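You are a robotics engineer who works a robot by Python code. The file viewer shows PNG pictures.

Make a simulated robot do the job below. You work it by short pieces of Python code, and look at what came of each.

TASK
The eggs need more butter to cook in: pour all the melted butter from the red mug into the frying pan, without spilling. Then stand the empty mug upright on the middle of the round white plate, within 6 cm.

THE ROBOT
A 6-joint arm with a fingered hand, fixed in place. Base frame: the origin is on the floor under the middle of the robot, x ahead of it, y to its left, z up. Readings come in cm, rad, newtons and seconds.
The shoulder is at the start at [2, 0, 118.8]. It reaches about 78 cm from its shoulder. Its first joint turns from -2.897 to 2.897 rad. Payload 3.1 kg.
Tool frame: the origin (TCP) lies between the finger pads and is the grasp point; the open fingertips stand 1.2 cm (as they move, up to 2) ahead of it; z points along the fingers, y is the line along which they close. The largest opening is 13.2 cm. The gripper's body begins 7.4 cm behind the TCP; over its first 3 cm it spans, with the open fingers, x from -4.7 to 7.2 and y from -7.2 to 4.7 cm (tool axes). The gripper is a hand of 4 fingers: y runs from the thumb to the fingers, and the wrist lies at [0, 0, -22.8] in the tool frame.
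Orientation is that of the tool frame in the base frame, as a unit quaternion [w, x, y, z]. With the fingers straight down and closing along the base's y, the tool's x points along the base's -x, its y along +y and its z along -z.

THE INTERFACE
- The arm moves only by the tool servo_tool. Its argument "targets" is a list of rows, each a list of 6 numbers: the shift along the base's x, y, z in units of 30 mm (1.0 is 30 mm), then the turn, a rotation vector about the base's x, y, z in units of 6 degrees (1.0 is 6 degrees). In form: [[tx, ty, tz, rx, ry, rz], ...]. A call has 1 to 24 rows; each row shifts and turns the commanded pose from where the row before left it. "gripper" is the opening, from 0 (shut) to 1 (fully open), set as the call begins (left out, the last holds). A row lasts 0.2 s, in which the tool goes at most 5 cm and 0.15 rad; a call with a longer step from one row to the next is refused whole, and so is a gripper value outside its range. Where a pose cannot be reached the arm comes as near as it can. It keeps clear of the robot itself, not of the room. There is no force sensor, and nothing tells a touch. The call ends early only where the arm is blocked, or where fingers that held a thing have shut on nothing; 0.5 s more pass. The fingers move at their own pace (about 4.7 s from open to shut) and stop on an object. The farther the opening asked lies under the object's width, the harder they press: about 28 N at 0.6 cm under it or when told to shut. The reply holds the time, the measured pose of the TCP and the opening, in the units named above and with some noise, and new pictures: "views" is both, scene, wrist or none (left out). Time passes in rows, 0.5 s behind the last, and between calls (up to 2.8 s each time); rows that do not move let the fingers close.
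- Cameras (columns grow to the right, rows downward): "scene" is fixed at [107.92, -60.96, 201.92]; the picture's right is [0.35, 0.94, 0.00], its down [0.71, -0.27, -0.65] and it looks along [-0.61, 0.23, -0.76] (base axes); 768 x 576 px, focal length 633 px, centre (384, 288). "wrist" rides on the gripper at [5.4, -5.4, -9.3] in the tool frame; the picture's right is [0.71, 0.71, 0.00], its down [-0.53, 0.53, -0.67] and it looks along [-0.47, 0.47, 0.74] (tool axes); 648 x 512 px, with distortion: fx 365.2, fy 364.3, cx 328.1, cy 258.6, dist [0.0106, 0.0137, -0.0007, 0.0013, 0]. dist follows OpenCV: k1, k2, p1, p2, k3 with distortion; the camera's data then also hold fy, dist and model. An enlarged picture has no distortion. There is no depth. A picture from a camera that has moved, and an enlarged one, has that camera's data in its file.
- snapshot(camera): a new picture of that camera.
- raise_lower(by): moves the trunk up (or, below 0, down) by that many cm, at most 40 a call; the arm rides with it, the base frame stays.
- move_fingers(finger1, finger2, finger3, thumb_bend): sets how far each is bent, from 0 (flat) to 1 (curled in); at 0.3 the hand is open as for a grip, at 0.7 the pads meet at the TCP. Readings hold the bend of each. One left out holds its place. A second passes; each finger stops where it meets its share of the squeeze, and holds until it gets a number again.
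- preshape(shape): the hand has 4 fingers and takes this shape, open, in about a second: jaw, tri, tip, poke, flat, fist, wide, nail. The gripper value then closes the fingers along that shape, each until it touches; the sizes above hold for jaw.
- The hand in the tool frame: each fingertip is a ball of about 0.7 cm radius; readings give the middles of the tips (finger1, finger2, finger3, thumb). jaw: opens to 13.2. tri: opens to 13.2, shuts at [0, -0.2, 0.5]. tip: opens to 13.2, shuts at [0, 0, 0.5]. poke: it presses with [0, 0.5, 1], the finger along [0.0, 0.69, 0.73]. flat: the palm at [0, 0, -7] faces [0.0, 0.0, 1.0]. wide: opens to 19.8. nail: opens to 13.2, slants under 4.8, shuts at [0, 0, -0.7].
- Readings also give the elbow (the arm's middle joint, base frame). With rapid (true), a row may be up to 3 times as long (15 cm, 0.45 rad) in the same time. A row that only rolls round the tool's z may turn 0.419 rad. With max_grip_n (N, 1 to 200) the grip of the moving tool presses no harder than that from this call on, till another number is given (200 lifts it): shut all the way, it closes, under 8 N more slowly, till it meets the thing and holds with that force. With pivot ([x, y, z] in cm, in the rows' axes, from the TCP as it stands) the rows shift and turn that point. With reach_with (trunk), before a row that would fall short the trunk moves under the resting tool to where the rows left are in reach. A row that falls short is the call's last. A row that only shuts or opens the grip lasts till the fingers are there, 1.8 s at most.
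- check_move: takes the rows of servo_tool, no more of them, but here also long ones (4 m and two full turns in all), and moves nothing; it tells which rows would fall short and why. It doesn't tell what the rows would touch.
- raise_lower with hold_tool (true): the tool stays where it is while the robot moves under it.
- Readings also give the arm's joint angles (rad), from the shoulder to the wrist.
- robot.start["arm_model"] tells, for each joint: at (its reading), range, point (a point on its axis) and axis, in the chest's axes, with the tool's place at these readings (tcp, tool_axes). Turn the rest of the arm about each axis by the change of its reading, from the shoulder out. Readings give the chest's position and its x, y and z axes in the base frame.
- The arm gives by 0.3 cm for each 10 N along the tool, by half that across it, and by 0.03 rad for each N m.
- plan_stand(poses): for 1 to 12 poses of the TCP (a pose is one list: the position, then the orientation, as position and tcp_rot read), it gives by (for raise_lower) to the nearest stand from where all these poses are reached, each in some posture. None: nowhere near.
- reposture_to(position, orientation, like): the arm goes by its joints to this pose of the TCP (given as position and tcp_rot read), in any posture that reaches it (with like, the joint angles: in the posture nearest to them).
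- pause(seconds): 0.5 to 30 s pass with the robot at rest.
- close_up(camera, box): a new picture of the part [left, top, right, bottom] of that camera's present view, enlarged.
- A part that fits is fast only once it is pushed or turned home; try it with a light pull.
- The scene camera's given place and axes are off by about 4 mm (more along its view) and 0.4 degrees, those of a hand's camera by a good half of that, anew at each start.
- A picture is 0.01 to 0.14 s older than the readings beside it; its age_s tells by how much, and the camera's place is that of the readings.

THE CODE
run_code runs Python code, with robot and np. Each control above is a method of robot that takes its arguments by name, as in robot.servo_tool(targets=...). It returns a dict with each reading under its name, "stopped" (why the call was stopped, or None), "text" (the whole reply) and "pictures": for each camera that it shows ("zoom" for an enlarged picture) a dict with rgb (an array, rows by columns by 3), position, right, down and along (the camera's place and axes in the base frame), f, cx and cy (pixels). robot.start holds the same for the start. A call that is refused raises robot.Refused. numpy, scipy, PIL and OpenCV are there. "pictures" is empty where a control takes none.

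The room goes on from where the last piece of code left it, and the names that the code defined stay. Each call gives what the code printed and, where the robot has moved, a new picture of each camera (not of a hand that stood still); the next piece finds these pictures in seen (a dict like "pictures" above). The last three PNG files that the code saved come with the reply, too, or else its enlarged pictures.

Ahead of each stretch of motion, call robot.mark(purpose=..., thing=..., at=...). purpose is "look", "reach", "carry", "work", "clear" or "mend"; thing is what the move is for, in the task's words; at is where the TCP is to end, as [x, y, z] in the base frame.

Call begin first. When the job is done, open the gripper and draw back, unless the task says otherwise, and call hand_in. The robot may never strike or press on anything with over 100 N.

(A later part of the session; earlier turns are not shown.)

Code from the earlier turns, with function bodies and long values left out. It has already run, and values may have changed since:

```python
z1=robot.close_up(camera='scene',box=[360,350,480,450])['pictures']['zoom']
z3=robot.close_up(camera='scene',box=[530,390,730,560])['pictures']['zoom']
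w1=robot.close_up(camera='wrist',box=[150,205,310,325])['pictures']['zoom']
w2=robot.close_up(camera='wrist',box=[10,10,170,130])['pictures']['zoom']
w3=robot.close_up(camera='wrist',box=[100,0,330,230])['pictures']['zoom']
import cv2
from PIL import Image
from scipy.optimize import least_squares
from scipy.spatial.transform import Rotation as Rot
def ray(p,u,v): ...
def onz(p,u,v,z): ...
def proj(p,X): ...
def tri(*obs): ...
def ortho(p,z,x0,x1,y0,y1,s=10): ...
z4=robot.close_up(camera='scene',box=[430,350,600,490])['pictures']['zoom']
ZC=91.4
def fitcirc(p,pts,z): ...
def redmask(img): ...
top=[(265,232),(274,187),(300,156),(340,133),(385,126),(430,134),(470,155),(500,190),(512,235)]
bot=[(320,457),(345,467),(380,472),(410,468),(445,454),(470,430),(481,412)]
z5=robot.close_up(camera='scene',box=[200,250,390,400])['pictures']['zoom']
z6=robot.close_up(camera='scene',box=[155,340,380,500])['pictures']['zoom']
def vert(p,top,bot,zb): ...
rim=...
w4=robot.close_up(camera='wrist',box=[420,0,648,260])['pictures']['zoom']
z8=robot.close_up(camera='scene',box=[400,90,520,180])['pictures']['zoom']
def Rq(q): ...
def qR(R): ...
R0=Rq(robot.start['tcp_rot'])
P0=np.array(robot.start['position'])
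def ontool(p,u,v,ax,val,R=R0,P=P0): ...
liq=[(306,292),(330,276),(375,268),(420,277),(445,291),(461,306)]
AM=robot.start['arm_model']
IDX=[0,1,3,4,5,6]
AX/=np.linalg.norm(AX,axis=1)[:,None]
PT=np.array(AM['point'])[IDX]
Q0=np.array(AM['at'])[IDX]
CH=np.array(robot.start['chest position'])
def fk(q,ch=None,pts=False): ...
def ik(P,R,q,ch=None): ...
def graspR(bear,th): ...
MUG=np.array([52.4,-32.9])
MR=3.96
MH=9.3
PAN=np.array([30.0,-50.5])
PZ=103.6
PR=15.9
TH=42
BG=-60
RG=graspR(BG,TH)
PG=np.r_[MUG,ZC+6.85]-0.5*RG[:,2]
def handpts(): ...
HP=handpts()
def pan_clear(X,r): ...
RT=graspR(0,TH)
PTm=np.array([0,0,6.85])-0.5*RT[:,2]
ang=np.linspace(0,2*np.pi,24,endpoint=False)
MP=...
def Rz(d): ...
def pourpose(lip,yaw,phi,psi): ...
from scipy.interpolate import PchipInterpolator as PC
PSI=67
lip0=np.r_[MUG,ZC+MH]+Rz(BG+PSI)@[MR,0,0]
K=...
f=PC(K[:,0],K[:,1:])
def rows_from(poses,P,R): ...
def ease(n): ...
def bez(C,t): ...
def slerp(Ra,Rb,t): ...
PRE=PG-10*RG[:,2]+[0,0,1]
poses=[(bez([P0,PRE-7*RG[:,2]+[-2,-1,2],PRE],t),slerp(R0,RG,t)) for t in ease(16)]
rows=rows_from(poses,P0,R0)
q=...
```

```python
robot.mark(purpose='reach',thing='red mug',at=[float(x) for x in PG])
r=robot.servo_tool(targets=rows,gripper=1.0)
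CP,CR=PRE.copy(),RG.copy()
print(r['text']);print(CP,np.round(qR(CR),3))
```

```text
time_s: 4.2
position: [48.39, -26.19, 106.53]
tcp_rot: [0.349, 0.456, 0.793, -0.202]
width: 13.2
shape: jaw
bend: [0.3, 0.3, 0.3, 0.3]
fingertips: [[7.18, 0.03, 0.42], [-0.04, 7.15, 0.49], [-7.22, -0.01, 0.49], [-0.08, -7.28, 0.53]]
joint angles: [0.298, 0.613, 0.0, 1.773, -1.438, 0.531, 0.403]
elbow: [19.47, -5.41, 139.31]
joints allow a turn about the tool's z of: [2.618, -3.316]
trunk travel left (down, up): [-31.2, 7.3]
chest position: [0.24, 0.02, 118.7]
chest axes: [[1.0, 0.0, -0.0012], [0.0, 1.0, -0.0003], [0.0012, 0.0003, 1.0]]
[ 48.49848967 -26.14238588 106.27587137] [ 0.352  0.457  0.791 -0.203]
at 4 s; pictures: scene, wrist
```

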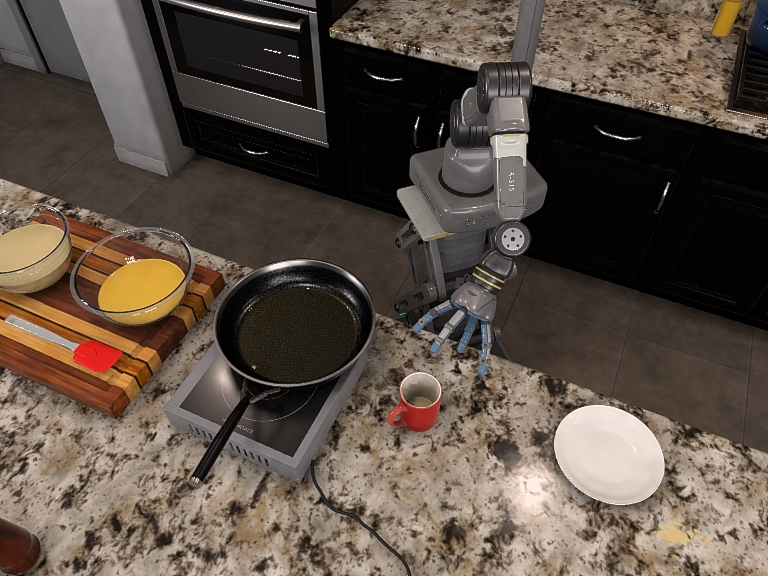

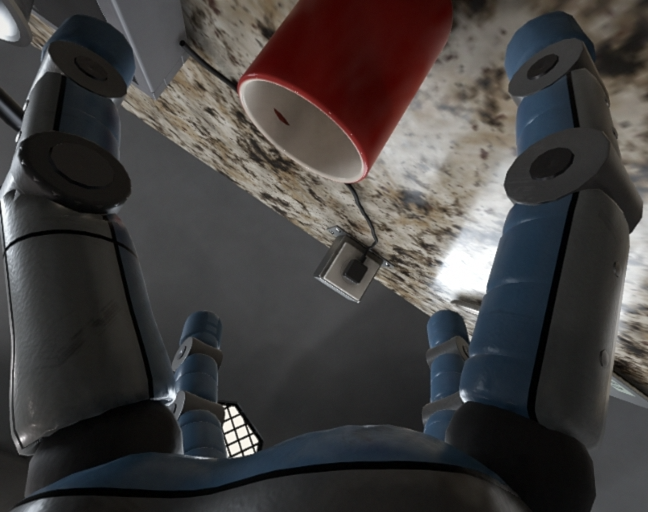

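```python
W1=seen['wrist'];S1=seen['scene']
w5=robot.close_up(camera='wrist',box=[220,0,470,198])['pictures']['zoom']
w6=robot.close_up(camera='wrist',box=[0,0,250,198])['pictures']['zoom']
z9=robot.close_up(camera='scene',box=[370,280,530,440])['pictures']['zoom']
Rm_=Rq(r['tcp_rot']);Pm_=np.array(r['position'])
print('tips proj',[proj(z9,Pm_+Rm_@t).round() for t in r['fingertips']])
print(w5['position'],w6['position'],W1['position'])
```

```text
tips proj [array([416., 239.]), array([487., 315.]), array([320., 240.]), array([257., 168.])]
[ 38.49 -19.82 108.84] [ 38.49 -19.82 108.84] [ 38.49 -19.82 108.84]
at 4 s; pictures: 018_zoom.png, 019_zoom.png, 020_zoom.png
```

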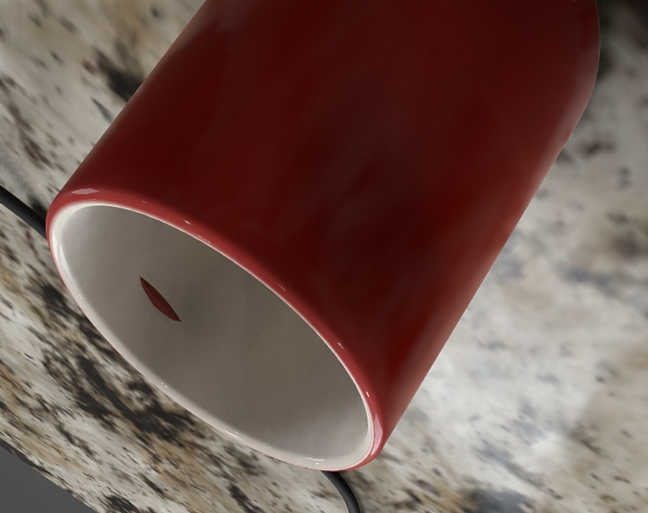

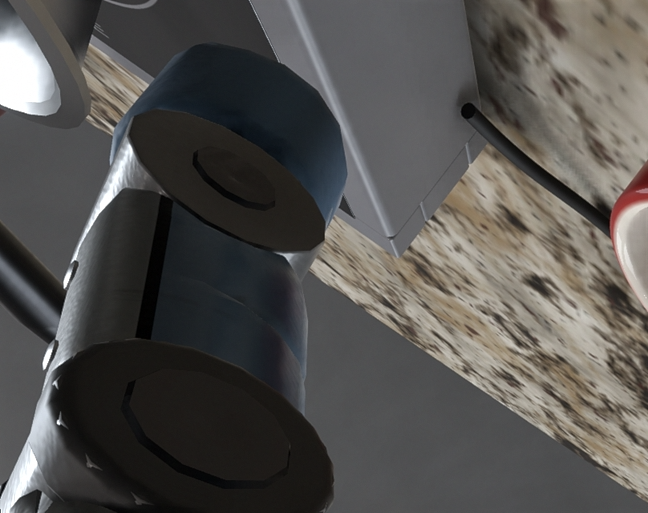

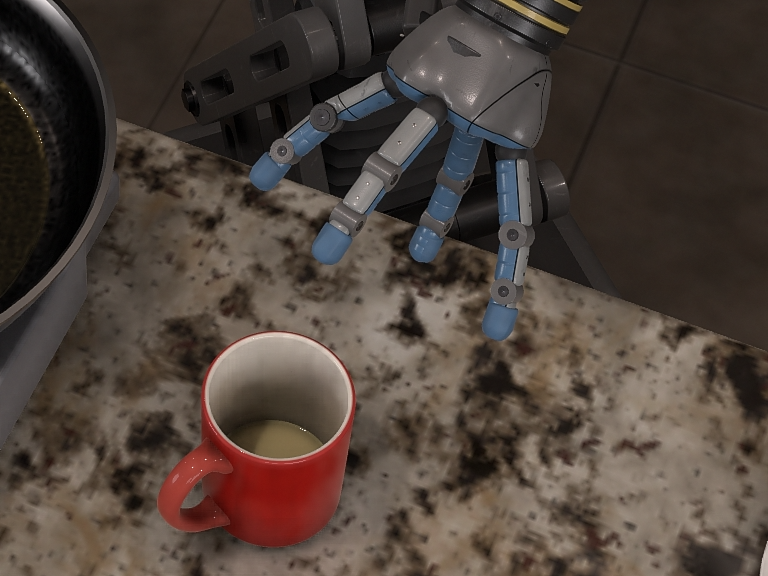

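```python
def adj(p,c):
    B=np.c_[p['right'],p['down'],p['along']];U,_,Vt=np.linalg.svd(B);B=U@Vt
    B2=B@Rot.from_rotvec(np.radians(c[3:6])).as_matrix()
    q=dict(p);q['position']=p['position']+B@c[:3];q['right'],q['down'],q['along']=B2.T;return q
tipobs=[(z9,Pm_+Rm_@r['fingertips'][i],uv) for i,uv in enumerate([(424,249),(498,326),(327,249),(264,177)])]+[(z8,P0+R0@robot.start['fingertips'][i],uv) for i,uv in enumerate([(258,199),(607,290),(480,510),(109,408)])]
# counter matches scene <-> first wrist view
cm=[]
for (sp,wp,x,y) in [(z4,w3,46,-22),(z4,w3,54,-22),(z4,w3,64,-21),(z4,w3,57,-8),(z4,w3,60,-14),(z4,w3,58,-27),(z4,w3,49,-15)]:
    a=cv2.cvtColor(ortho(sp,91.4,x-4,x+4,y-4,y+4,25),cv2.COLOR_RGB2GRAY).astype(np.float32)
    b=cv2.cvtColor(ortho(wp,91.4,x-2.4,x+2.4,y-2.4,y+2.4,25),cv2.COLOR_RGB2GRAY).astype(np.float32)
    rr=cv2.matchTemplate(a,b,cv2.TM_CCOEFF_NORMED);i=np.array(np.unravel_index(rr.argmax(),rr.shape));d=(i-40)/25
    print(x,y,rr.max().round(2),d)
    if rr.max()>.8: cm.append((sp,proj(sp,[x+d[0],y+d[1],91.4]),wp,proj(wp,[x,y,91.4])))
cm+=[(z3,(538,567),w1,(110,433)),(z3,(546,452),w1,(215,427))]
# red/white boundary on the rim
rimS=[(271,232),(283,183),(332,140),(385,129),(437,141),(485,177),(506,232),(485,292),(442,325),(390,335),(337,324),(295,290)]
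rimW=[(53,228),(62,208),(95,201),(150,214),(220,251),(290,304),(345,366),(373,420),(369,453),(57,258)]
silW=[(205,0),(130,98),(62,190)],[(575,125),(480,288),(392,432)]
def unpack(x): return x[:6],x[6:12],x[12:18],x[18],x[19:21],x[21],x[22],x[23],x[24:27]
def res(x):
    cs,cw,c0,zc,mc,mz,rb,ro,cord=unpack(x);E=[cs/[.4,.4,.7,.4,.4,.4],cw/.22,c0/[.05,.05,.05,.12,.12,.12]]
    for p,X,uv in tipobs: E.append((proj(adj(p,cs),X)-uv)/p['f']*110/.1)
    for sp,su,wp,wu in cm: E.append((onz(adj(sp,cs),*su,zc)-onz(adj(wp,cw+c0),*wu,zc))[:2]/.08)
    a=adj(z1,cs);b=adj(w5,cw)
    E.append([(np.linalg.norm(onz(a,*uv,mz)[:2]-mc)-rb)/.05 for uv in rimS])
    E.append([(np.linalg.norm(onz(a,*uv,mz-.15)[:2]-mc)-ro)/.08 for uv in top[:1]+top[-1:]])
    E.append([(np.linalg.norm(onz(b,*uv,mz)[:2]-mc)-rb)/.07 for uv in rimW])
    for s in silW:
        for uv in s:
            d=ray(b,*uv)[:2];d/=np.linalg.norm(d);v=mc-b['position'][:2];E.append([(abs(d[0]*v[1]-d[1]*v[0])-ro)/.05])
    E.append((proj(adj(z6,cs),cord)-(538,426))/2);E.append((proj(adj(w6,cw),cord)-(468,111))/2)
    return np.concatenate([np.ravel(e) for e in E])
x0=np.r_[np.zeros(18),91.4,52.4,-32.9,100.7,3.8,3.96,55,-55,93]
s=least_squares(res,x0);cov=np.linalg.inv(s.jac.T@s.jac)
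print([np.round(v,2) for v in unpack(s.x)]);print([np.round(v,2) for v in unpack(np.sqrt(np.diag(cov)))]);print(s.fun.round(1))
CS,CW=s.x[:6],s.x[6:12]
for z in (91,91.4,91.8,92.2): print('bot',z,fitcirc(adj(z1,CS),bot,z))
for z in (103,103.5,104,104.5,105):
    c,_=fitcirc(adj(z5,CS),rim,z);print(z,c.round(2),[round(np.linalg.norm(onz(adj(w6,CW),*uv,z)[:2]-c[:2])-c[2],2) for uv in [(50,5),(78,55),(89,100),(75,126),(40,123)]])
```

```text
46 -22 1.0 [0.2  0.36]
54 -22 0.99 [0.12 0.32]
64 -21 0.91 [0.   0.24]
57 -8 1.0 [0.2  0.16]
60 -14 0.98 [0.12 0.2 ]
58 -27 0.99 [0.04 0.32]
49 -15 0.99 [0.24 0.28]
[array([ 0.04, -0.25, -0.06,  0.13, -0.22,  0.02]), array([ 0.1 ,  0.09,  0.07,  0.08, -0.03,  0.33]), array([-0.  , -0.  ,  0.01,  0.05, -0.02,  0.03]), np.float64(91.71), array([ 51.97, -33.24]), np.float64(101.15), np.float64(3.79), np.float64(3.94), array([ 54.76, -55.46,  93.72])]
[array([0.3 , 0.3 , 0.2 , 0.15, 0.15, 0.1 ]), array([0.09, 0.15, 0.11, 0.13, 0.16, 0.14]), array([0.05, 0.05, 0.05, 0.1 , 0.11, 0.11]), np.float64(0.26), array([0.08, 0.07]), np.float64(0.14), np.float64(0.02), np.float64(0.03), array([0.11, 0.13, 0.19])]
[ 0.1 -0.6 -0.1  0.3 -0.6  0.1  0.5  0.4  0.3  0.4 -0.1  1.5 -0.1 -0.1
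  0.1  0.5 -0.2  0.3  0.3 -0.1 -1.4 -0.6  0.4  0.6  0.4  0.6 -0.1 -0.4
 -0.6  0.4  0.3 -0.7  1.1  0.3 -0.2  0.1 -0.   0.3 -0.1  0.2  0.2 -0.3
  0.2 -0.   0.   0.1  0.2 -0.1  0.2 -0.7 -0.6  0.4 -0.6 -0.2  0.5  0.9
 -0.2 -0.2 -0.2 -0.7  0.3  0.7  1.  -0.9  0.1  0.5 -0.3  0.5  0.2 -0.1
 -0.5 -0.2 -0.2  0.5  0.4 -0.9 -0.7  0.4  0.7 -2.2  0.3  1.   0.1  0.1
 -0.1 -0. ]
bot 91 (array([ 51.35570868, -32.9707709 ,   3.85982092]), np.float64(0.02101549063593655))
bot 91.4 (array([ 51.55887231, -33.07119129,   3.84592771]), np.float64(0.0209398465981967))
bot 91.8 (array([ 51.76203594, -33.17161168,   3.83203451]), np.float64(0.020864202537398402))
bot 92.2 (array([ 51.96519957, -33.27203207,   3.81814131]), np.float64(0.020788558483296526))
103 [ 28.8  -50.69  16.06] [np.float64(-0.71), np.float64(0.09), np.float64(1.42), np.float64(3.55), np.float64(5.37)]
103.5 [ 29.2  -50.74  15.98] [np.float64(-0.63), np.float64(-0.23), np.float64(0.46), np.float64(1.75), np.float64(2.93)]
104 [ 29.59 -50.79  15.9 ] [np.float64(-0.15), np.float64(-0.09), np.float64(0.0), np.float64(0.45), np.float64(0.94)]
104.5 [ 29.99 -50.85  15.82] [np.float64(0.71), np.float64(0.51), np.float64(0.11), np.float64(-0.21), np.float64(-0.39)]
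105 [ 30.39 -50.9   15.74] [np.float64(1.89), np.float64(1.51), np.float64(0.77), np.float64(-0.14), np.float64(-0.9)]
at 4 s; pictures: none, as the robot has not moved
```

```python
ZC=91.75;MUG=np.array([51.97,-33.24]);MH=9.4;MR=3.94;PAN=np.array([29.8,-50.8]);PZ=104.25
PG=np.r_[MUG,ZC+6.8]-0.55*RG[:,2]
def Qof(r): return np.array(r['joint angles'])[IDX]
print(fk(Qof(r),np.array(r['chest position']))[0], W1['position']-Rm_@[5.4,-5.4,-9.3])
off=np.array([-.08,-.04,.18]);CP=CP+off
poses=[(bez([CP,PG-4*RG[:,2],PG],t),RG) for t in ease(8)]
robot.mark(purpose='reach',thing='red mug',at=[float(x) for x in PG])
r=robot.servo_tool(targets=rows_from(poses,CP,CR));CP=PG.copy()
print(r['text'],PG)
```

```text
[ 48.41472749 -26.1843032  106.62658568] [ 48.43275328 -26.19710203 106.54125537]
time_s: 6.1
position: [51.75, -32.98, 98.91]
tcp_rot: [0.349, 0.456, 0.793, -0.203]
width: 13.2
shape: jaw
bend: [0.3, 0.3, 0.3, 0.3]
fingertips: [[7.18, 0.03, 0.42], [-0.04, 7.15, 0.49], [-7.22, -0.01, 0.49], [-0.08, -7.28, 0.53]]
joint angles: [0.421, 0.953, 0.0, 1.443, -1.529, 0.449, 0.407]
elbow: [24.3, -9.95, 132.06]
joints allow a turn about the tool's z of: [2.618, -3.316]
trunk travel left (down, up): [-31.2, 7.3]
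chest position: [0.27, -0.01, 118.7]
chest axes: [[1.0, 0.0, -0.0014], [0.0, 1.0, -0.0001], [0.0014, 0.0001, 1.0]] [ 51.76563517 -32.88602974  98.91802183]
at 6 s; pictures: scene, wrist
```

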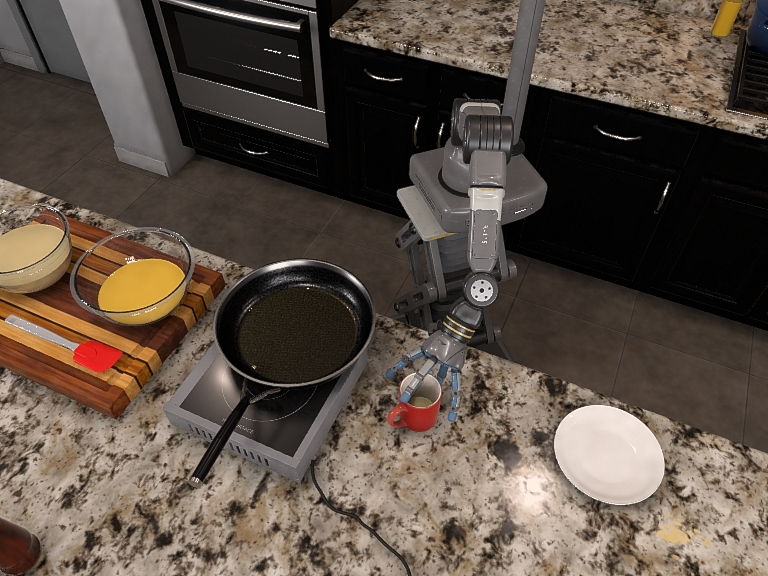

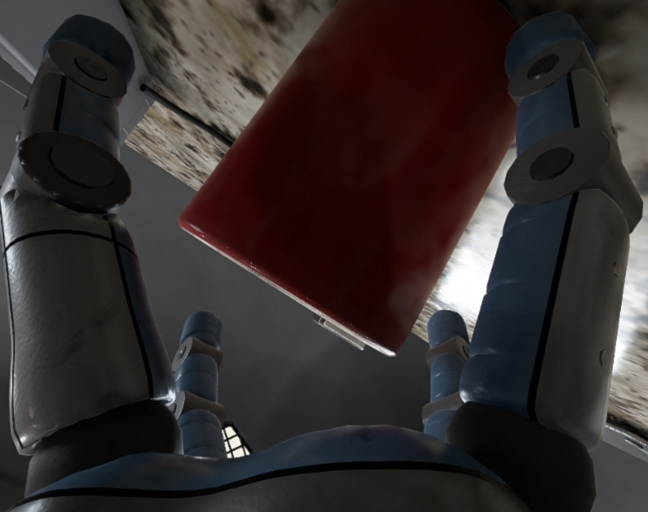

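```python
def overlay(p,O,Rm,name):
    im=p['rgb'].copy();a=np.linspace(0,2*np.pi,90)
    for h,rr in ((0,3.82),(MH,MR)):
        for u,v in proj(p,O+np.c_[rr*np.cos(a),rr*np.sin(a),np.full(90,h)]@Rm.T): cv2.circle(im,(int(round(u)),int(round(v))),1,(0,255,0),-1)
    Image.fromarray(im).save(name)
W2=seen['wrist']
overlay(adj(W2,CW),np.r_[MUG,ZC],np.eye(3),'o1.png')
z10=robot.close_up(camera='scene',box=[360,325,500,440])['pictures']['zoom']
overlay(adj(z10,CS),np.r_[MUG,ZC],np.eye(3),'o2.png')
```

```text
at 6 s; pictures: o1.png, o2.png
```

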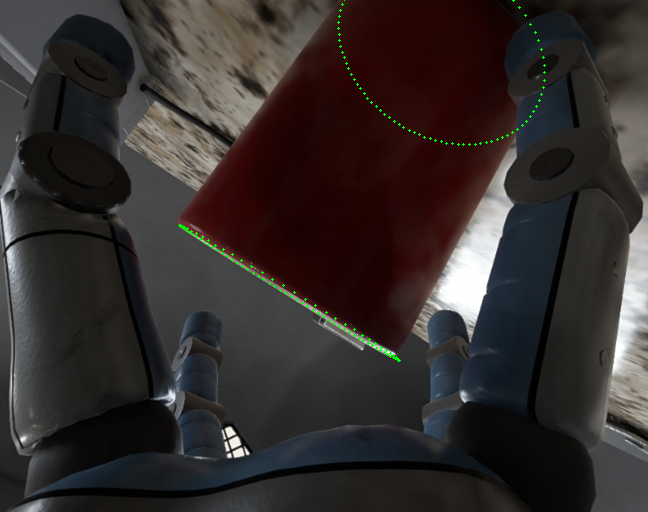

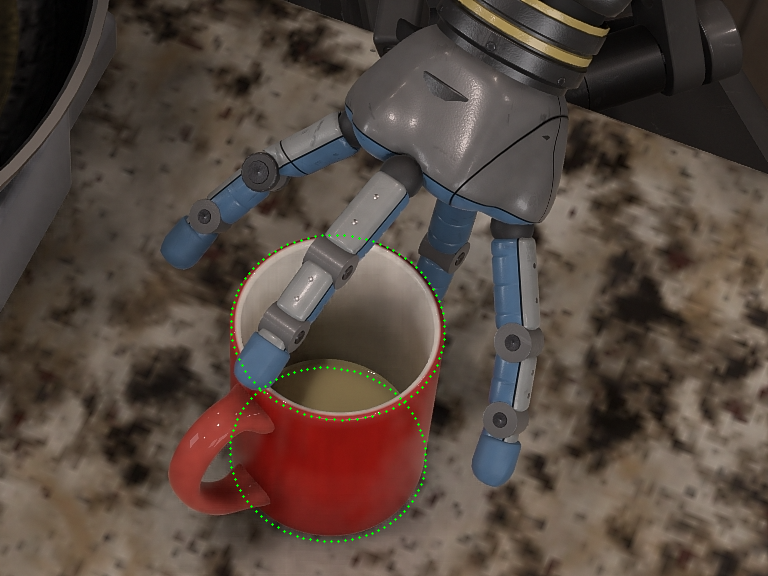

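```python
r=robot.move_fingers(finger2=0.53,thumb_bend=0.53)
print(r['text'])
```

```text
time_s: 7.4
position: [51.78, -32.95, 98.89]
tcp_rot: [0.349, 0.456, 0.793, -0.203]
width: 6.95
shape: fingers
bend: [0.3, 0.47, 0.3, 0.38]
fingertips: [[7.18, 0.03, 0.42], [-0.03, 4.35, 0.71], [-7.22, -0.01, 0.49], [0.0, -4.23, 0.75]]
joint angles: [0.421, 0.951, 0.0, 1.445, -1.532, 0.449, 0.408]
elbow: [24.3, -9.95, 132.06]
trunk travel left (down, up): [-31.2, 7.3]
chest position: [0.17, 0.09, 118.64]
chest axes: [[1.0, 0.0, -0.0017], [0.0, 1.0, -0.0001], [0.0017, 0.0001, 1.0]]
at 7 s; pictures: scene, wrist
```

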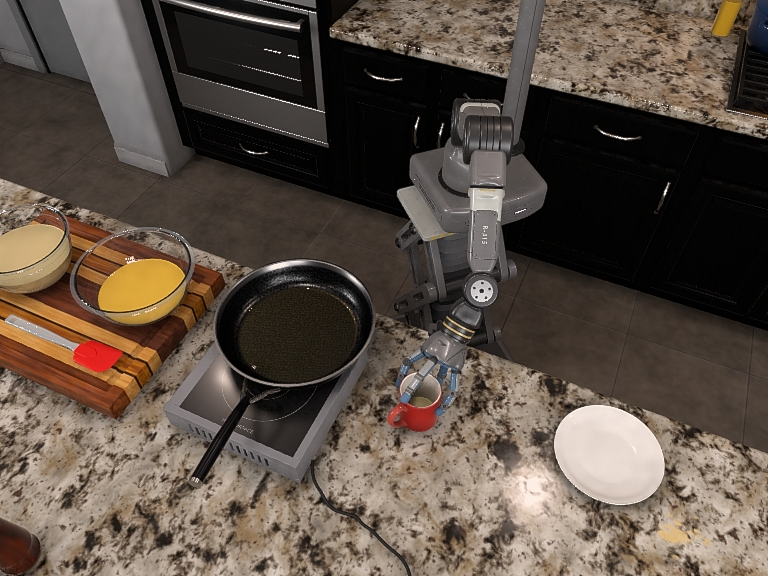

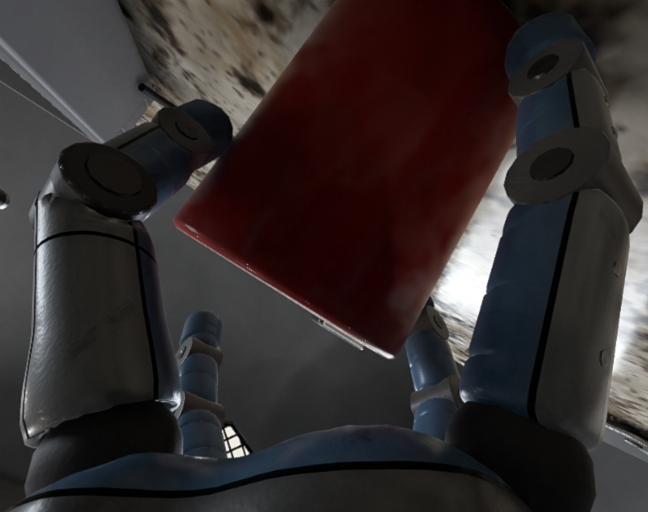

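```python
W3=seen['wrist']
a=robot.close_up(camera='scene',box=[375,350,485,440]);print(a['text'])
b=robot.close_up(camera='wrist',box=[100,60,300,240])
```

```text
6.40 times; it has an f, cx and cy of its own
at 7 s; pictures: 026_zoom.png, 027_zoom.png
```

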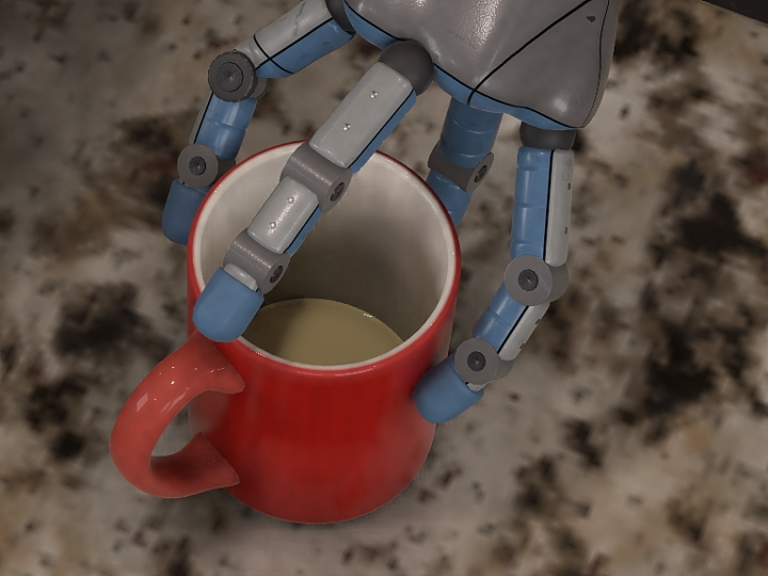

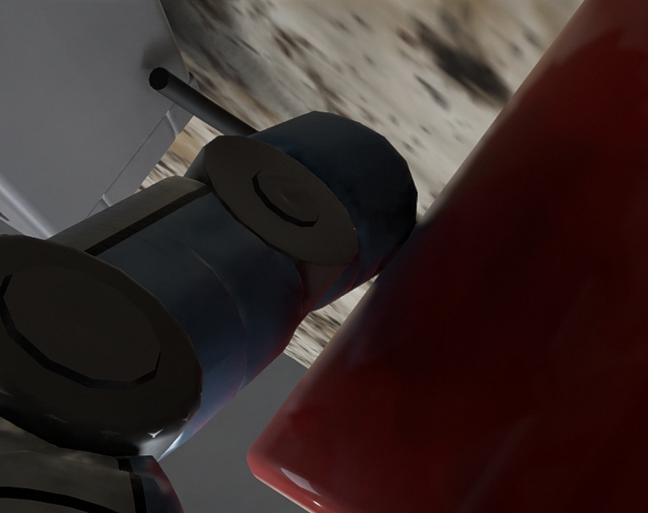

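```python
PL=PG+[-.6,-.3,11]
robot.mark(purpose='carry',thing='red mug',at=[float(x) for x in PL])
poses=[(bez([CP,CP+[0,0,6],PL],t),RG) for t in ease(7)]
r=robot.servo_tool(targets=rows_from(poses,CP,CR));CP=PL.copy()
print(r['text'])
```

```text
time_s: 9.2
position: [51.15, -33.15, 109.84]
tcp_rot: [0.348, 0.457, 0.793, -0.202]
width: 6.5
shape: fingers
bend: [0.3, 0.43, 0.3, 0.54]
fingertips: [[7.33, -0.06, 0.42], [-0.11, 5.25, 0.73], [-7.22, -0.01, 0.49], [0.01, -3.3, 0.55]]
joint angles: [0.429, 0.7, 0.0, 1.461, -1.084, 0.504, -0.101]
elbow: [20.42, -8.16, 137.61]
joints allow a turn about the tool's z of: [2.967, -2.967]
trunk travel left (down, up): [-31.2, 7.3]
chest position: [0.16, 0.06, 118.64]
chest axes: [[1.0, 0.0, -0.0016], [0.0, 1.0, 0.0001], [0.0016, -0.0001, 1.0]]
at 9 s; pictures: scene, wrist
```

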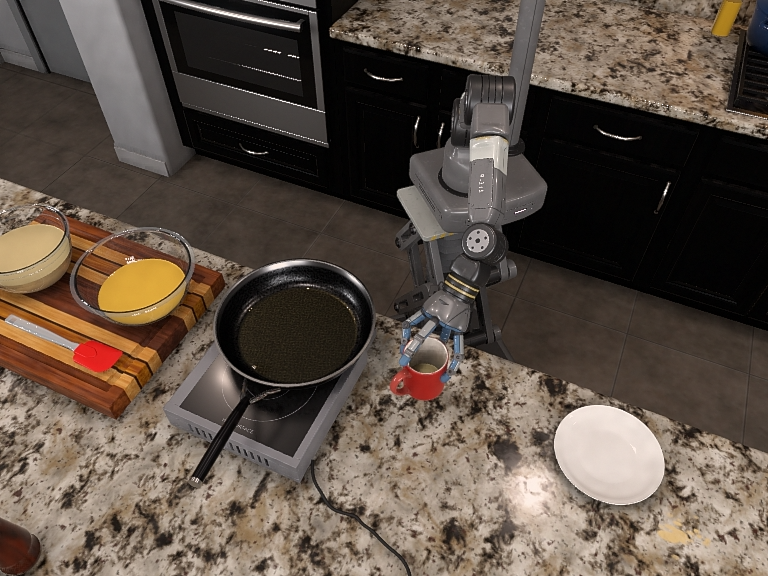

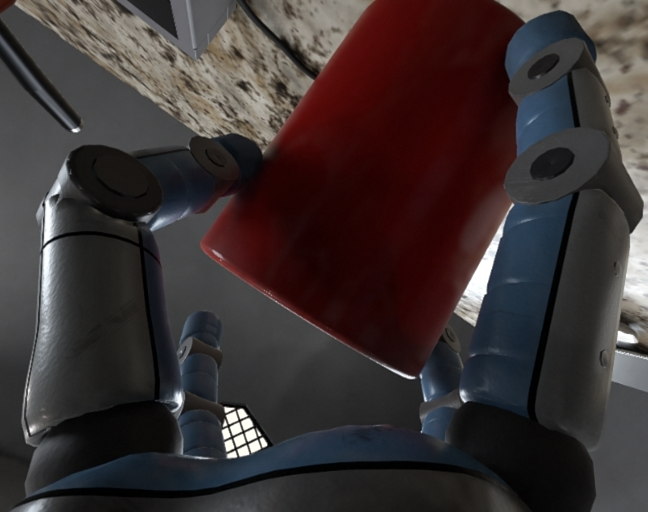

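```python
W4=seen['wrist']
za=robot.close_up(camera='scene',box=[372,315,492,410])['pictures']['zoom']
Rm_=Rq(r['tcp_rot']);Pm_=np.array(r['position'])
O=np.r_[MUG,ZC]+(Pm_-[51.77,-32.96,98.9])+0.95*Rm_[:,1]
overlay(adj(W4,CW),O,np.eye(3),'o1.png');overlay(adj(za,CS),O,np.eye(3),'o2.png')
sn=robot.snapshot(camera='wrist');print(sn['text'])
print(np.abs(sn['pictures']['wrist']['rgb'].astype(int)-W4['rgb']).mean())
```

```text
taken
2.240020375192901
at 9 s; pictures: o1.png, o2.png
```

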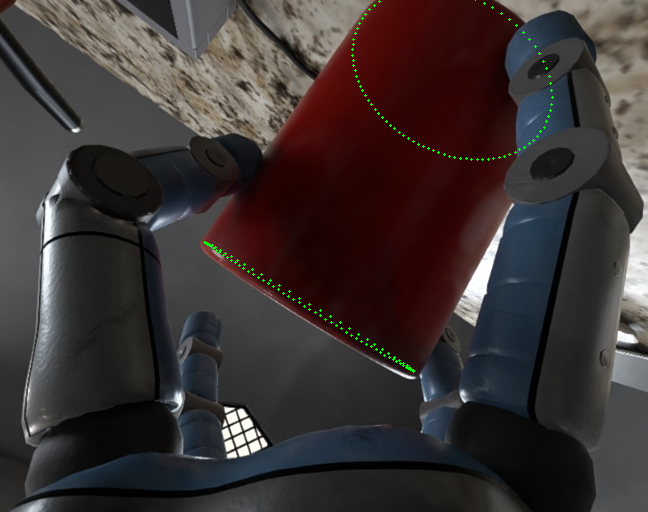

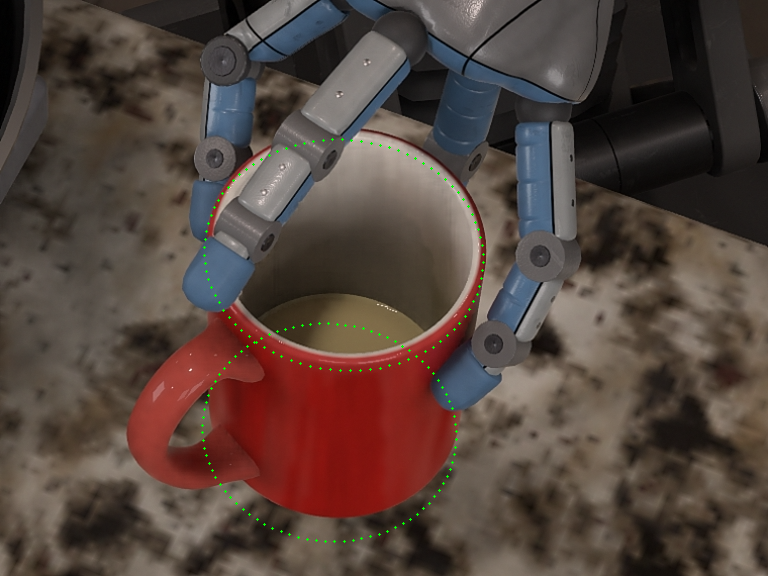

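```python
def fitmug(O0,R0_,circ,sil):
    def rs(x):
        O=O0+x[:3];R=Rot.from_rotvec(R0_@[x[3],x[4],0]).as_matrix()@R0_;m=R[:,2];E=[]
        a=np.linspace(0,2*np.pi,2000)
        for p,h,rr,pts in circ:
            uv=proj(p,O+np.c_[rr*np.cos(a),rr*np.sin(a),np.full(len(a),h)]@R.T).astype(np.float32)
            D=np.linalg.norm(O+m*h-p['position'])/p['f']
            for q in pts: E.append(cv2.pointPolygonTest(uv,(float(q[0]),float(q[1])),True)*D)
        for p,pts in sil:
            for q in pts:
                n=np.cross(ray(p,*q),m);n/=np.linalg.norm(n);E.append(abs(n@(O-p['position']))-MR)
        return np.array(E)
    def jac(x): return np.array([(rs(x+d)-rs(x-d))/(2*np.abs(d).sum()) for d in np.diag([.02,.02,.02,.003,.003])]).T
    s=least_squares(rs,np.zeros(5),jac=jac);x=s.x
    return O0+x[:3],Rot.from_rotvec(R0_@[x[3],x[4],0]).as_matrix()@R0_,s.fun
A=adj(za,CS);B=adj(W4,CW)
Of,Rf,e=fitmug(O+[0,0,.3],Rz(BG),[(A,MH,3.79,[(482,250),(470,190),(430,150),(370,133),(452,320),(410,350),(350,362),(290,350),(245,322)]),(A,.4,3.83,[(260,493),(300,511),(340,517),(390,507),(430,480),(452,445)]),(B,MH,3.85,[(215,261),(300,318),(400,374)])],[(B,[(205,237),(290,117),(360,17),(421,370),(465,285),(505,208)])])
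print(Of-O,Rz(-BG)@Rf[:,2],e.round(2))
PTm=Rf.T@(Pm_-Of);RT=Rf.T@Rm_;print(PTm,RT.round(3))
L=[]
for d,pts in (((1,0),[(3.5,-7.5),(5.9,-3.8),(7,-1),(7.3,.5)]),((-1,0),[(3.5,-7.5),(5.9,-3.8),(7,-1),(7.3,.5)]),((0,1),[(3.7,-9),(3.7,-7.5),(5.9,-3.8),(5.7,-.8),(5.3,.7)]),((0,-1),[(3.5,-7.5),(5.9,-3.8),(3.3,.5)])):
    for rr,zz in pts:L.append([d[0]*rr,d[1]*rr,zz,1.0])
L+=[[0,0,-9,4.7],[0,0,-11,4.5],[0,0,-14,3.8],[0,0,-17,3.8],[0,0,-20,4.2],[0,0,-22.8,5.2],[5.4,-5.4,-9.8,2.6]]
HP=np.array(L)
PSI=88
CR=Rm_.copy()
lip0=Of+Rf@[MR*np.cos(np.radians(PSI)),MR*np.sin(np.radians(PSI)),MH]
LX,LY=31.0,-47.8
K=np.array([[0,*lip0,BG,0],[3,lip0[0]-3,lip0[1]-2.4,116.5,BG-3,0],[8,41,-41,117,-66,14],[13,LX+.5,LY+.3,114,-62,40],[18,LX,LY,109.3,-55,66],[28,LX,LY,107.0,-48,90],[38,LX,LY,110,-42,112]])
f=PC(K[:,0],K[:,1:]);q=Qof(r)
for i in range(39):
    k=f(i);P,R,O_,Rm=pourpose(k[:3],k[3],k[4],PSI);q,e=ik(P,R,q)
    if i%2==0: print(i,k[4].round(),k[2].round(1),P.round(1),'z',R[:,2].round(2),q.round(2),round(e,2),'hand',pan_clear(P+HP[:,:3]@R.T,HP[:,3]).round(1),'mug',pan_clear(O_+MP@Rm.T,0).round(1))
```

```text
[-0.50798545  0.38094244  0.20987304] [0.0411295  0.0252279  0.99883528] [-0.   -0.18 -0.19 -0.02  0.02 -0.02 -0.05 -0.06 -0.11 -0.01 -0.   -0.02
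 -0.    0.04  0.09  0.02 -0.01  0.04  0.08 -0.05 -0.14  0.05 -0.05 -0.14]
[-0.04339932 -0.90877725  6.92566775] [[-0.645 -0.001  0.764]
 [ 0.017  1.     0.016]
 [-0.764  0.023 -0.645]]
0 0.0 112.2 [ 51.3 -33.2 109.7] z [ 0.4  -0.65 -0.64] [ 0.43  0.7   1.49 -1.23  0.48  0.06] 0.0 hand 8.9 mug 8.9
2 0.0 115.7 [ 49.4 -34.5 113.2] z [ 0.37 -0.67 -0.64] [ 0.46  0.62  1.5  -1.1   0.51 -0.08] 0.0 hand 9.7 mug 6.9
4 1.0 116.7 [ 46.3 -36.6 114.3] z [ 0.34 -0.68 -0.65] [ 0.52  0.56  1.56 -1.1   0.49 -0.12] 0.0 hand 7.5 mug 4.2
6 6.0 116.9 [ 41.2 -39.7 115. ] z [ 0.27 -0.72 -0.65] [ 0.62  0.49  1.64 -1.12  0.5  -0.21] 0.0 hand 4.1 mug 3.7
8 14.0 117.0 [ 36.1 -43.  115.8] z [ 0.18 -0.75 -0.64] [ 0.71  0.45  1.69 -1.15  0.52 -0.33] 0.0 hand 6.1 mug 4.6
10 23.0 116.3 [ 31.2 -46.4 115.9] z [ 0.1  -0.79 -0.61] [ 0.81  0.45  1.71 -1.26  0.52 -0.42] 0.0 hand 9.2 mug 9.3
12 35.0 114.8 [ 27.4 -49.2 115.5] z [ 0.02 -0.83 -0.56] [ 0.88  0.48  1.74 -1.47  0.54 -0.43] 0.0 hand 8.9 mug 8.6
14 45.0 113.1 [ 26.7 -50.  114.8] z [-0.03 -0.88 -0.48] [ 0.87  0.52  1.75 -1.66  0.64 -0.39] 0.0 hand 8.3 mug 8.1
16 57.0 110.9 [ 27.  -50.1 113.6] z [-0.06 -0.92 -0.39] [ 0.84  0.6   1.78 -1.86  0.76 -0.34] 0.0 hand 7.9 mug 7.3
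18 66.0 109.3 [ 27.4 -50.1 112.7] z [-0.06 -0.95 -0.3 ] [ 0.81  0.66  1.8  -1.99  0.87 -0.33] 0.0 hand 7.9 mug 7.1
20 72.0 108.6 [ 27.8 -50.  112.4] z [-0.06 -0.97 -0.24] [ 0.8   0.7   1.81 -2.06  0.95 -0.33] 0.0 hand 7.1 mug 7.3
22 77.0 107.9 [ 28.2 -49.9 112.1] z [-0.05 -0.98 -0.18] [ 0.79  0.73  1.82 -2.12  1.02 -0.34] 0.0 hand 6.2 mug 7.4
24 82.0 107.4 [ 28.5 -49.7 111.9] z [-0.04 -0.99 -0.14] [ 0.78  0.77  1.82 -2.17  1.08 -0.34] 0.0 hand 5.4 mug 7.6
26 86.0 107.1 [ 28.8 -49.6 111.8] z [-0.02 -1.   -0.09] [ 0.78  0.79  1.83 -2.22  1.14 -0.36] 0.0 hand 4.8 mug 8.0
28 90.0 107.0 [ 29.1 -49.4 111.8] z [-0.   -1.   -0.04] [ 0.78  0.82  1.83 -2.26  1.2  -0.38] 0.0 hand 4.3 mug 8.6
30 95.0 107.1 [ 29.4 -49.2 112.2] z [ 0.02 -1.    0.01] [ 0.77  0.84  1.84 -2.31  1.25 -0.4 ] 0.0 hand 4.0 mug 8.7
32 99.0 107.5 [ 29.8 -48.9 112.7] z [ 0.04 -1.    0.06] [ 0.78  0.85  1.85 -2.36  1.31 -0.44] 0.0 hand 3.8 mug 9.1
34 103.0 108.1 [ 30.1 -48.7 113.4] z [ 0.07 -0.99  0.11] [ 0.78  0.86  1.86 -2.4   1.36 -0.47] 0.0 hand 3.8 mug 9.7
36 108.0 109.0 [ 30.4 -48.4 114.3] z [ 0.09 -0.98  0.16] [ 0.78  0.86  1.87 -2.45  1.41 -0.51] 0.0 hand 4.1 mug 10.6
38 112.0 110.0 [ 30.7 -48.1 115.4] z [ 0.12 -0.97  0.2 ] [ 0.79  0.85  1.88 -2.5   1.45 -0.55] 0.0 hand 4.5 mug 11.6
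at 9 s; pictures: none, as the robot has not moved
```

```python
LX,LY=30.2,-48.3
K=np.array([[0,*lip0,BG,0],[4,lip0[0]-3,lip0[1]-2.4,116.5,BG-3,0],[9,41,-41,117,-66,12],[15,LX+.5,LY+.3,114,-62,38],[21,LX,LY,109.8,-55,63],[32,LX,LY,107.0,-48,90],[42,LX,LY,109.3,-42,110]])
f=PC(K[:,0],K[:,1:])
def PP(i):
    k=f(i);return pourpose(k[:3],k[3],k[4],PSI)
CP=Pm_.copy()
poses=[PP(i)[:2] for i in range(1,22)]
poses[0]=((CP+poses[0][0])/2,slerp(CR,poses[0][1],.5))
rows=rows_from(poses,CP,CR)
print(np.linalg.norm(np.array(rows)[:,:3],axis=1).round(2)*3,np.linalg.norm(np.array(rows)[:,3:],axis=1).max()*6)
c=robot.check_move(targets=rows)['text'];print(c)
if c.startswith('every row'):
    robot.mark(purpose='carry',thing='red mug, over the frying pan',at=[float(x) for x in poses[-1][0]])
    r=robot.servo_tool(targets=rows);CP,CR=poses[-1]
    print(r['text'],CP)
```

```text
[0.72 2.28 1.53 1.44 1.98 2.88 3.3  3.3  2.85 2.64 2.79 2.67 2.28 1.62
 0.72 0.3  0.39 0.45 0.45 0.39 0.3 ] 4.808266072011346
every row is in reach
fingertips at the last pose, as now bent (base frame): [[19.7, -50.0, 110.4], [28.4, -49.9, 108.2], [33.1, -52.4, 115.4], [25.2, -52.2, 115.7]]
time_s: 14.4
position: [26.61, -50.87, 113.08]
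tcp_rot: [0.095, 0.168, 0.797, -0.572]
width: 6.43
shape: fingers
bend: [0.3, 0.41, 0.3, 0.55]
fingertips: [[7.33, -0.06, 0.42], [0.02, 5.34, 0.66], [-7.22, -0.01, 0.49], [-0.03, -3.15, 0.57]]
joint angles: [0.855, 0.623, 0.0, 1.82, -2.021, 0.806, -0.288]
elbow: [14.41, -14.24, 139.23]
joints allow a turn about the tool's z of: [3.316, -2.618]
trunk travel left (down, up): [-31.2, 7.3]
chest position: [0.12, -0.09, 118.74]
chest axes: [[1.0, 0.0, -0.001], [0.0, 1.0, 0.0005], [0.001, -0.0005, 1.0]] [ 26.49814885 -50.69011085 112.99782509]
at 15 s; pictures: scene, wrist
```

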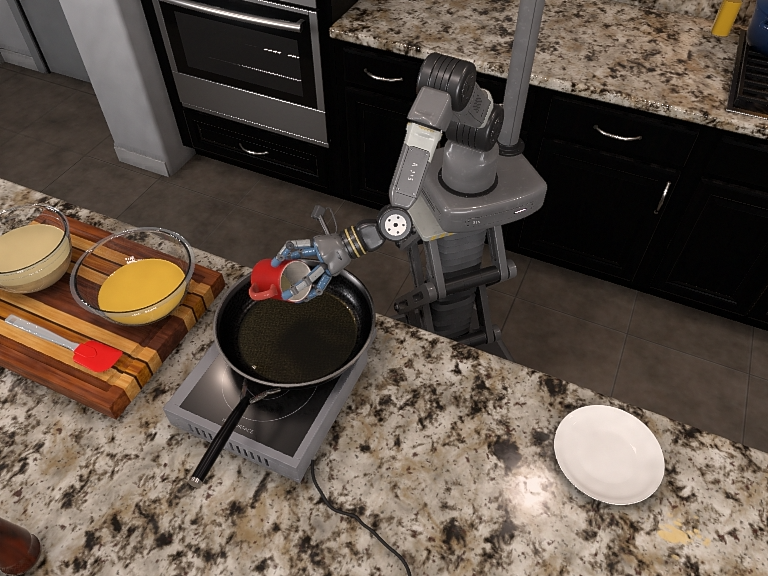

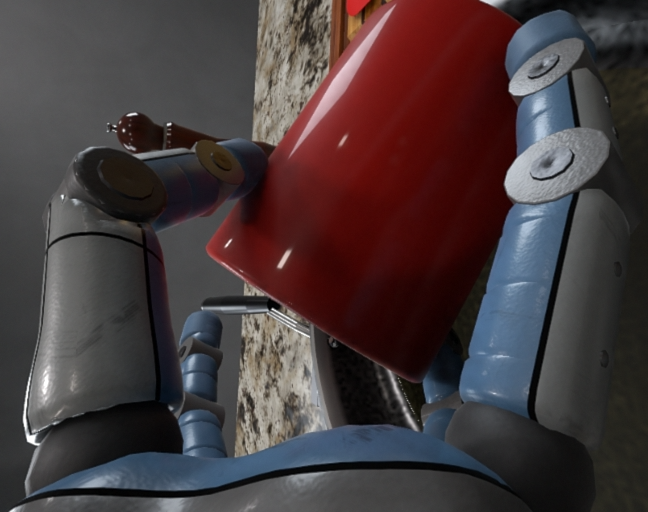

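```python
W5=seen['wrist']
zb=robot.close_up(camera='scene',box=[205,215,405,390])['pictures']['zoom']
def mugnow(r):
    R=Rq(r['tcp_rot']);Rm=R@RT.T;return np.array(r['position'])-Rm@PTm,Rm
O,Rm=mugnow(r);print('lip',O+Rm@[0,MR,MH])
overlay(adj(zb,CS),O,Rm,'o2.png')
p=adj(W5,CW);im=p['rgb'].copy();a=np.linspace(0,2*np.pi,200)
X=np.c_[PAN[0]+PR*np.cos(a),PAN[1]+PR*np.sin(a),np.full(200,PZ)];X=X[(X-p['position'])@p['along']>8]
for u,v in proj(p,X): cv2.circle(im,(int(u),int(v)),1,(0,255,255),-1)
p['rgb']=im;overlay(p,O,Rm,'o1.png')
zc=robot.close_up(camera='scene',box=[240,235,350,320])['pictures']['zoom'];Image.fromarray(zc['rgb']).save('o3.png')
```

```text
lip [ 30.21701359 -48.34118105 109.88166105]
at 16 s; pictures: o2.png, o1.png, o3.png
```

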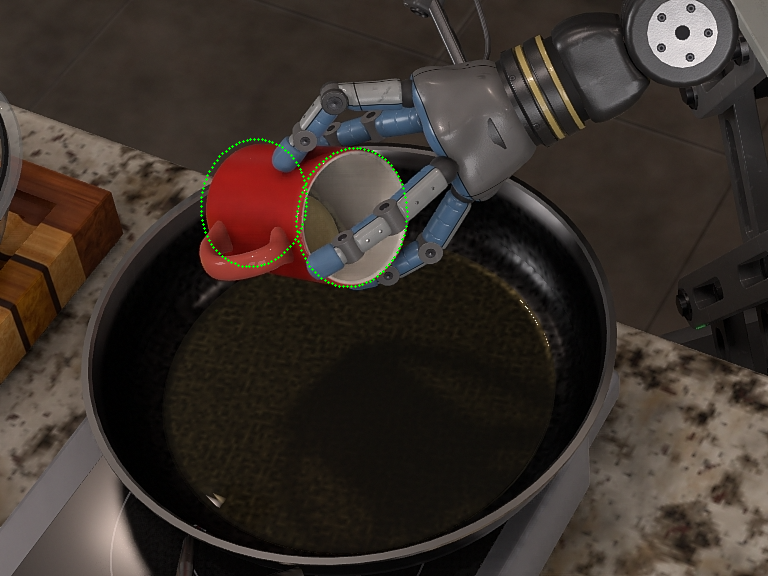

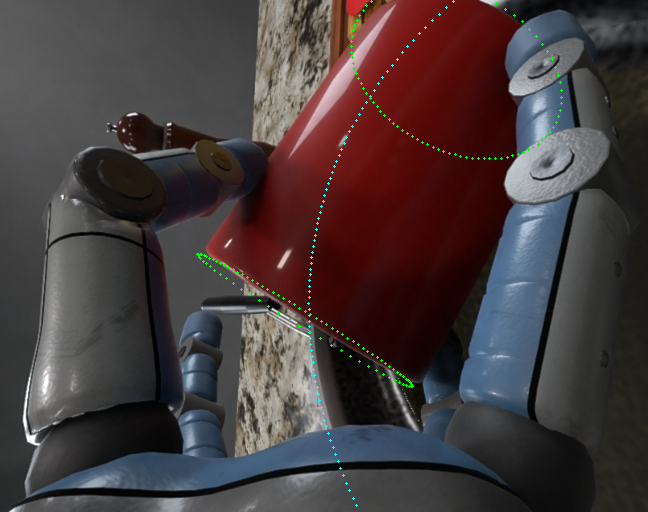

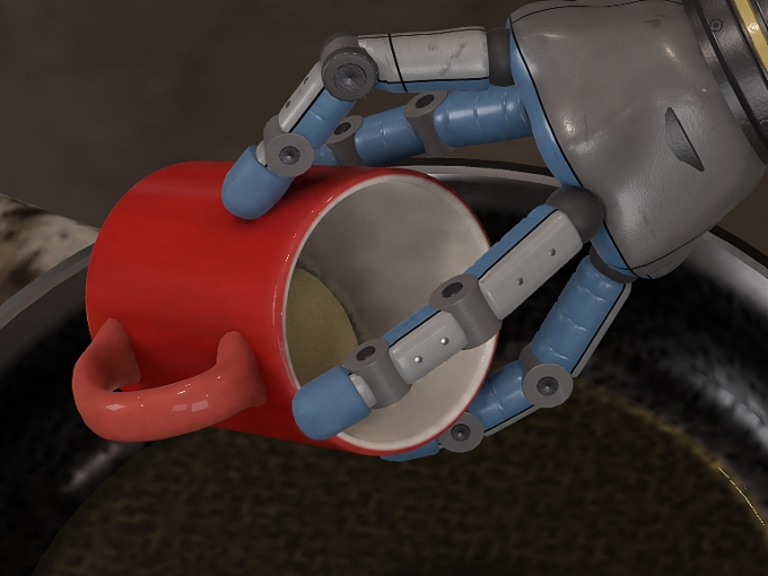

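```python
poses=[PP(i)[:2] for i in np.linspace(21,42,25)[1:]]
rows=rows_from(poses,CP,CR)
c=robot.check_move(targets=rows)['text'];print(c)
print([pan_clear(P+HP[:,:3]@R.T,HP[:,3]).round(1) for P,R in poses[::3]+poses[-1:]])
if c.startswith('every row'):
    robot.mark(purpose='work',thing='pour the melted butter from the red mug into the frying pan',at=[float(x) for x in poses[-1][0]])
    r=robot.servo_tool(targets=rows);CP,CR=poses[-1]
    print(r['text'],CP)
    zc=robot.close_up(camera='scene',box=[225,235,395,375])['pictures']['zoom']
```

```text
every row is in reach
fingertips at the last pose, as now bent (base frame): [[22.8, -49.8, 116.8], [28.5, -50.6, 109.8], [36.7, -48.8, 112.9], [30.6, -48.8, 117.8]]
[np.float64(7.5), np.float64(7.2), np.float64(6.0), np.float64(5.0), np.float64(4.3), np.float64(3.9), np.float64(3.7), np.float64(3.8), np.float64(4.1)]
time_s: 20.8
position: [29.76, -48.84, 114.7]
tcp_rot: [0.057, 0.13, -0.628, 0.765]
width: 6.39
shape: fingers
bend: [0.3, 0.41, 0.3, 0.55]
fingertips: [[7.33, -0.06, 0.42], [0.06, 5.36, 0.57], [-7.22, -0.01, 0.49], [0.04, -3.12, 0.52]]
joint angles: [0.82, 0.846, 0.0, 1.902, -2.527, 1.428, -0.504]
elbow: [17.39, -16.56, 134.54]
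joints allow a turn about the tool's z of: [3.491, -2.443]
trunk travel left (down, up): [-31.2, 7.3]
chest position: [0.12, -0.09, 118.74]
chest axes: [[1.0, 0.0, -0.001], [0.0, 1.0, 0.0005], [0.001, -0.0005, 1.0]] [ 29.72869182 -48.77127297 114.70353472]
at 21 s; pictures: scene, wrist, 039_zoom.png
```

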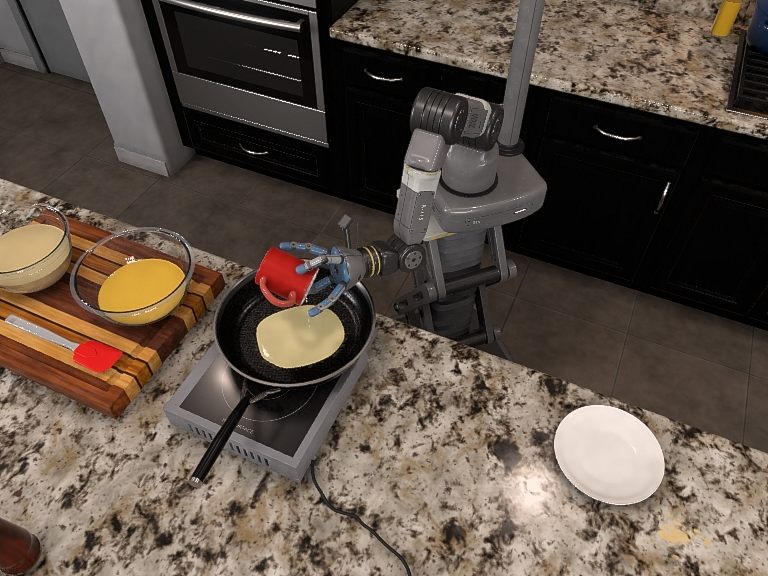

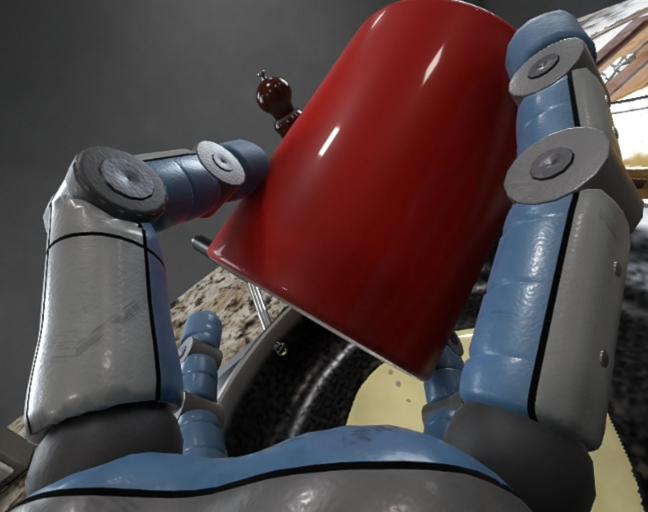

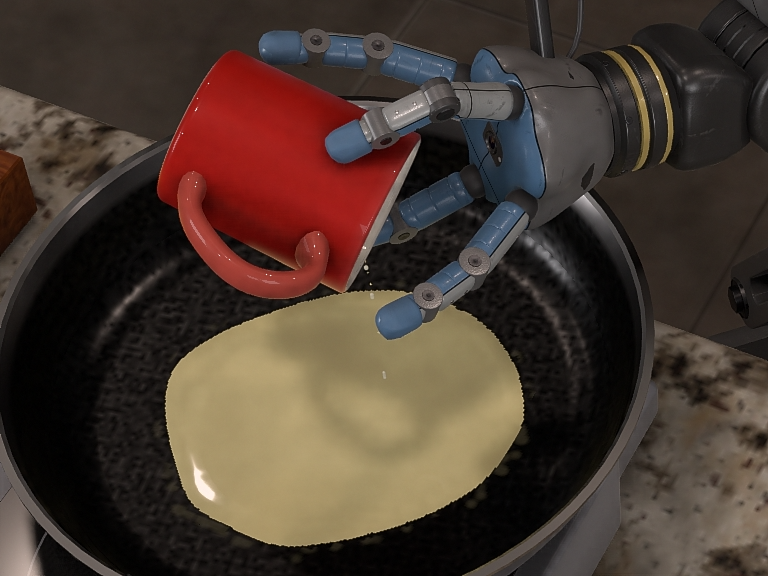

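```python
W6=seen['wrist']
r=robot.pause(seconds=2.5);print(r['text'])
zc=robot.close_up(camera='scene',box=[225,235,395,375])['pictures']['zoom']
wc=robot.close_up(camera='wrist',box=[340,320,480,440])['pictures']['zoom']
```

```text
time_s: 26.6
position: [29.72, -48.82, 114.72]
tcp_rot: [0.057, 0.13, -0.628, 0.765]
width: 6.39
shape: fingers
bend: [0.3, 0.41, 0.3, 0.55]
fingertips: [[7.33, -0.06, 0.42], [0.06, 5.36, 0.57], [-7.22, -0.01, 0.49], [0.04, -3.12, 0.52]]
joint angles: [0.822, 0.845, 0.0, 1.906, -2.527, 1.428, -0.503]
elbow: [17.39, -16.56, 134.54]
trunk travel left (down, up): [-31.2, 7.3]
chest position: [0.13, -0.09, 118.74]
chest axes: [[1.0, 0.0, -0.0011], [0.0, 1.0, 0.0005], [0.0011, -0.0005, 1.0]]
at 27 s; pictures: scene, wrist, 042_zoom.png, 043_zoom.png
```

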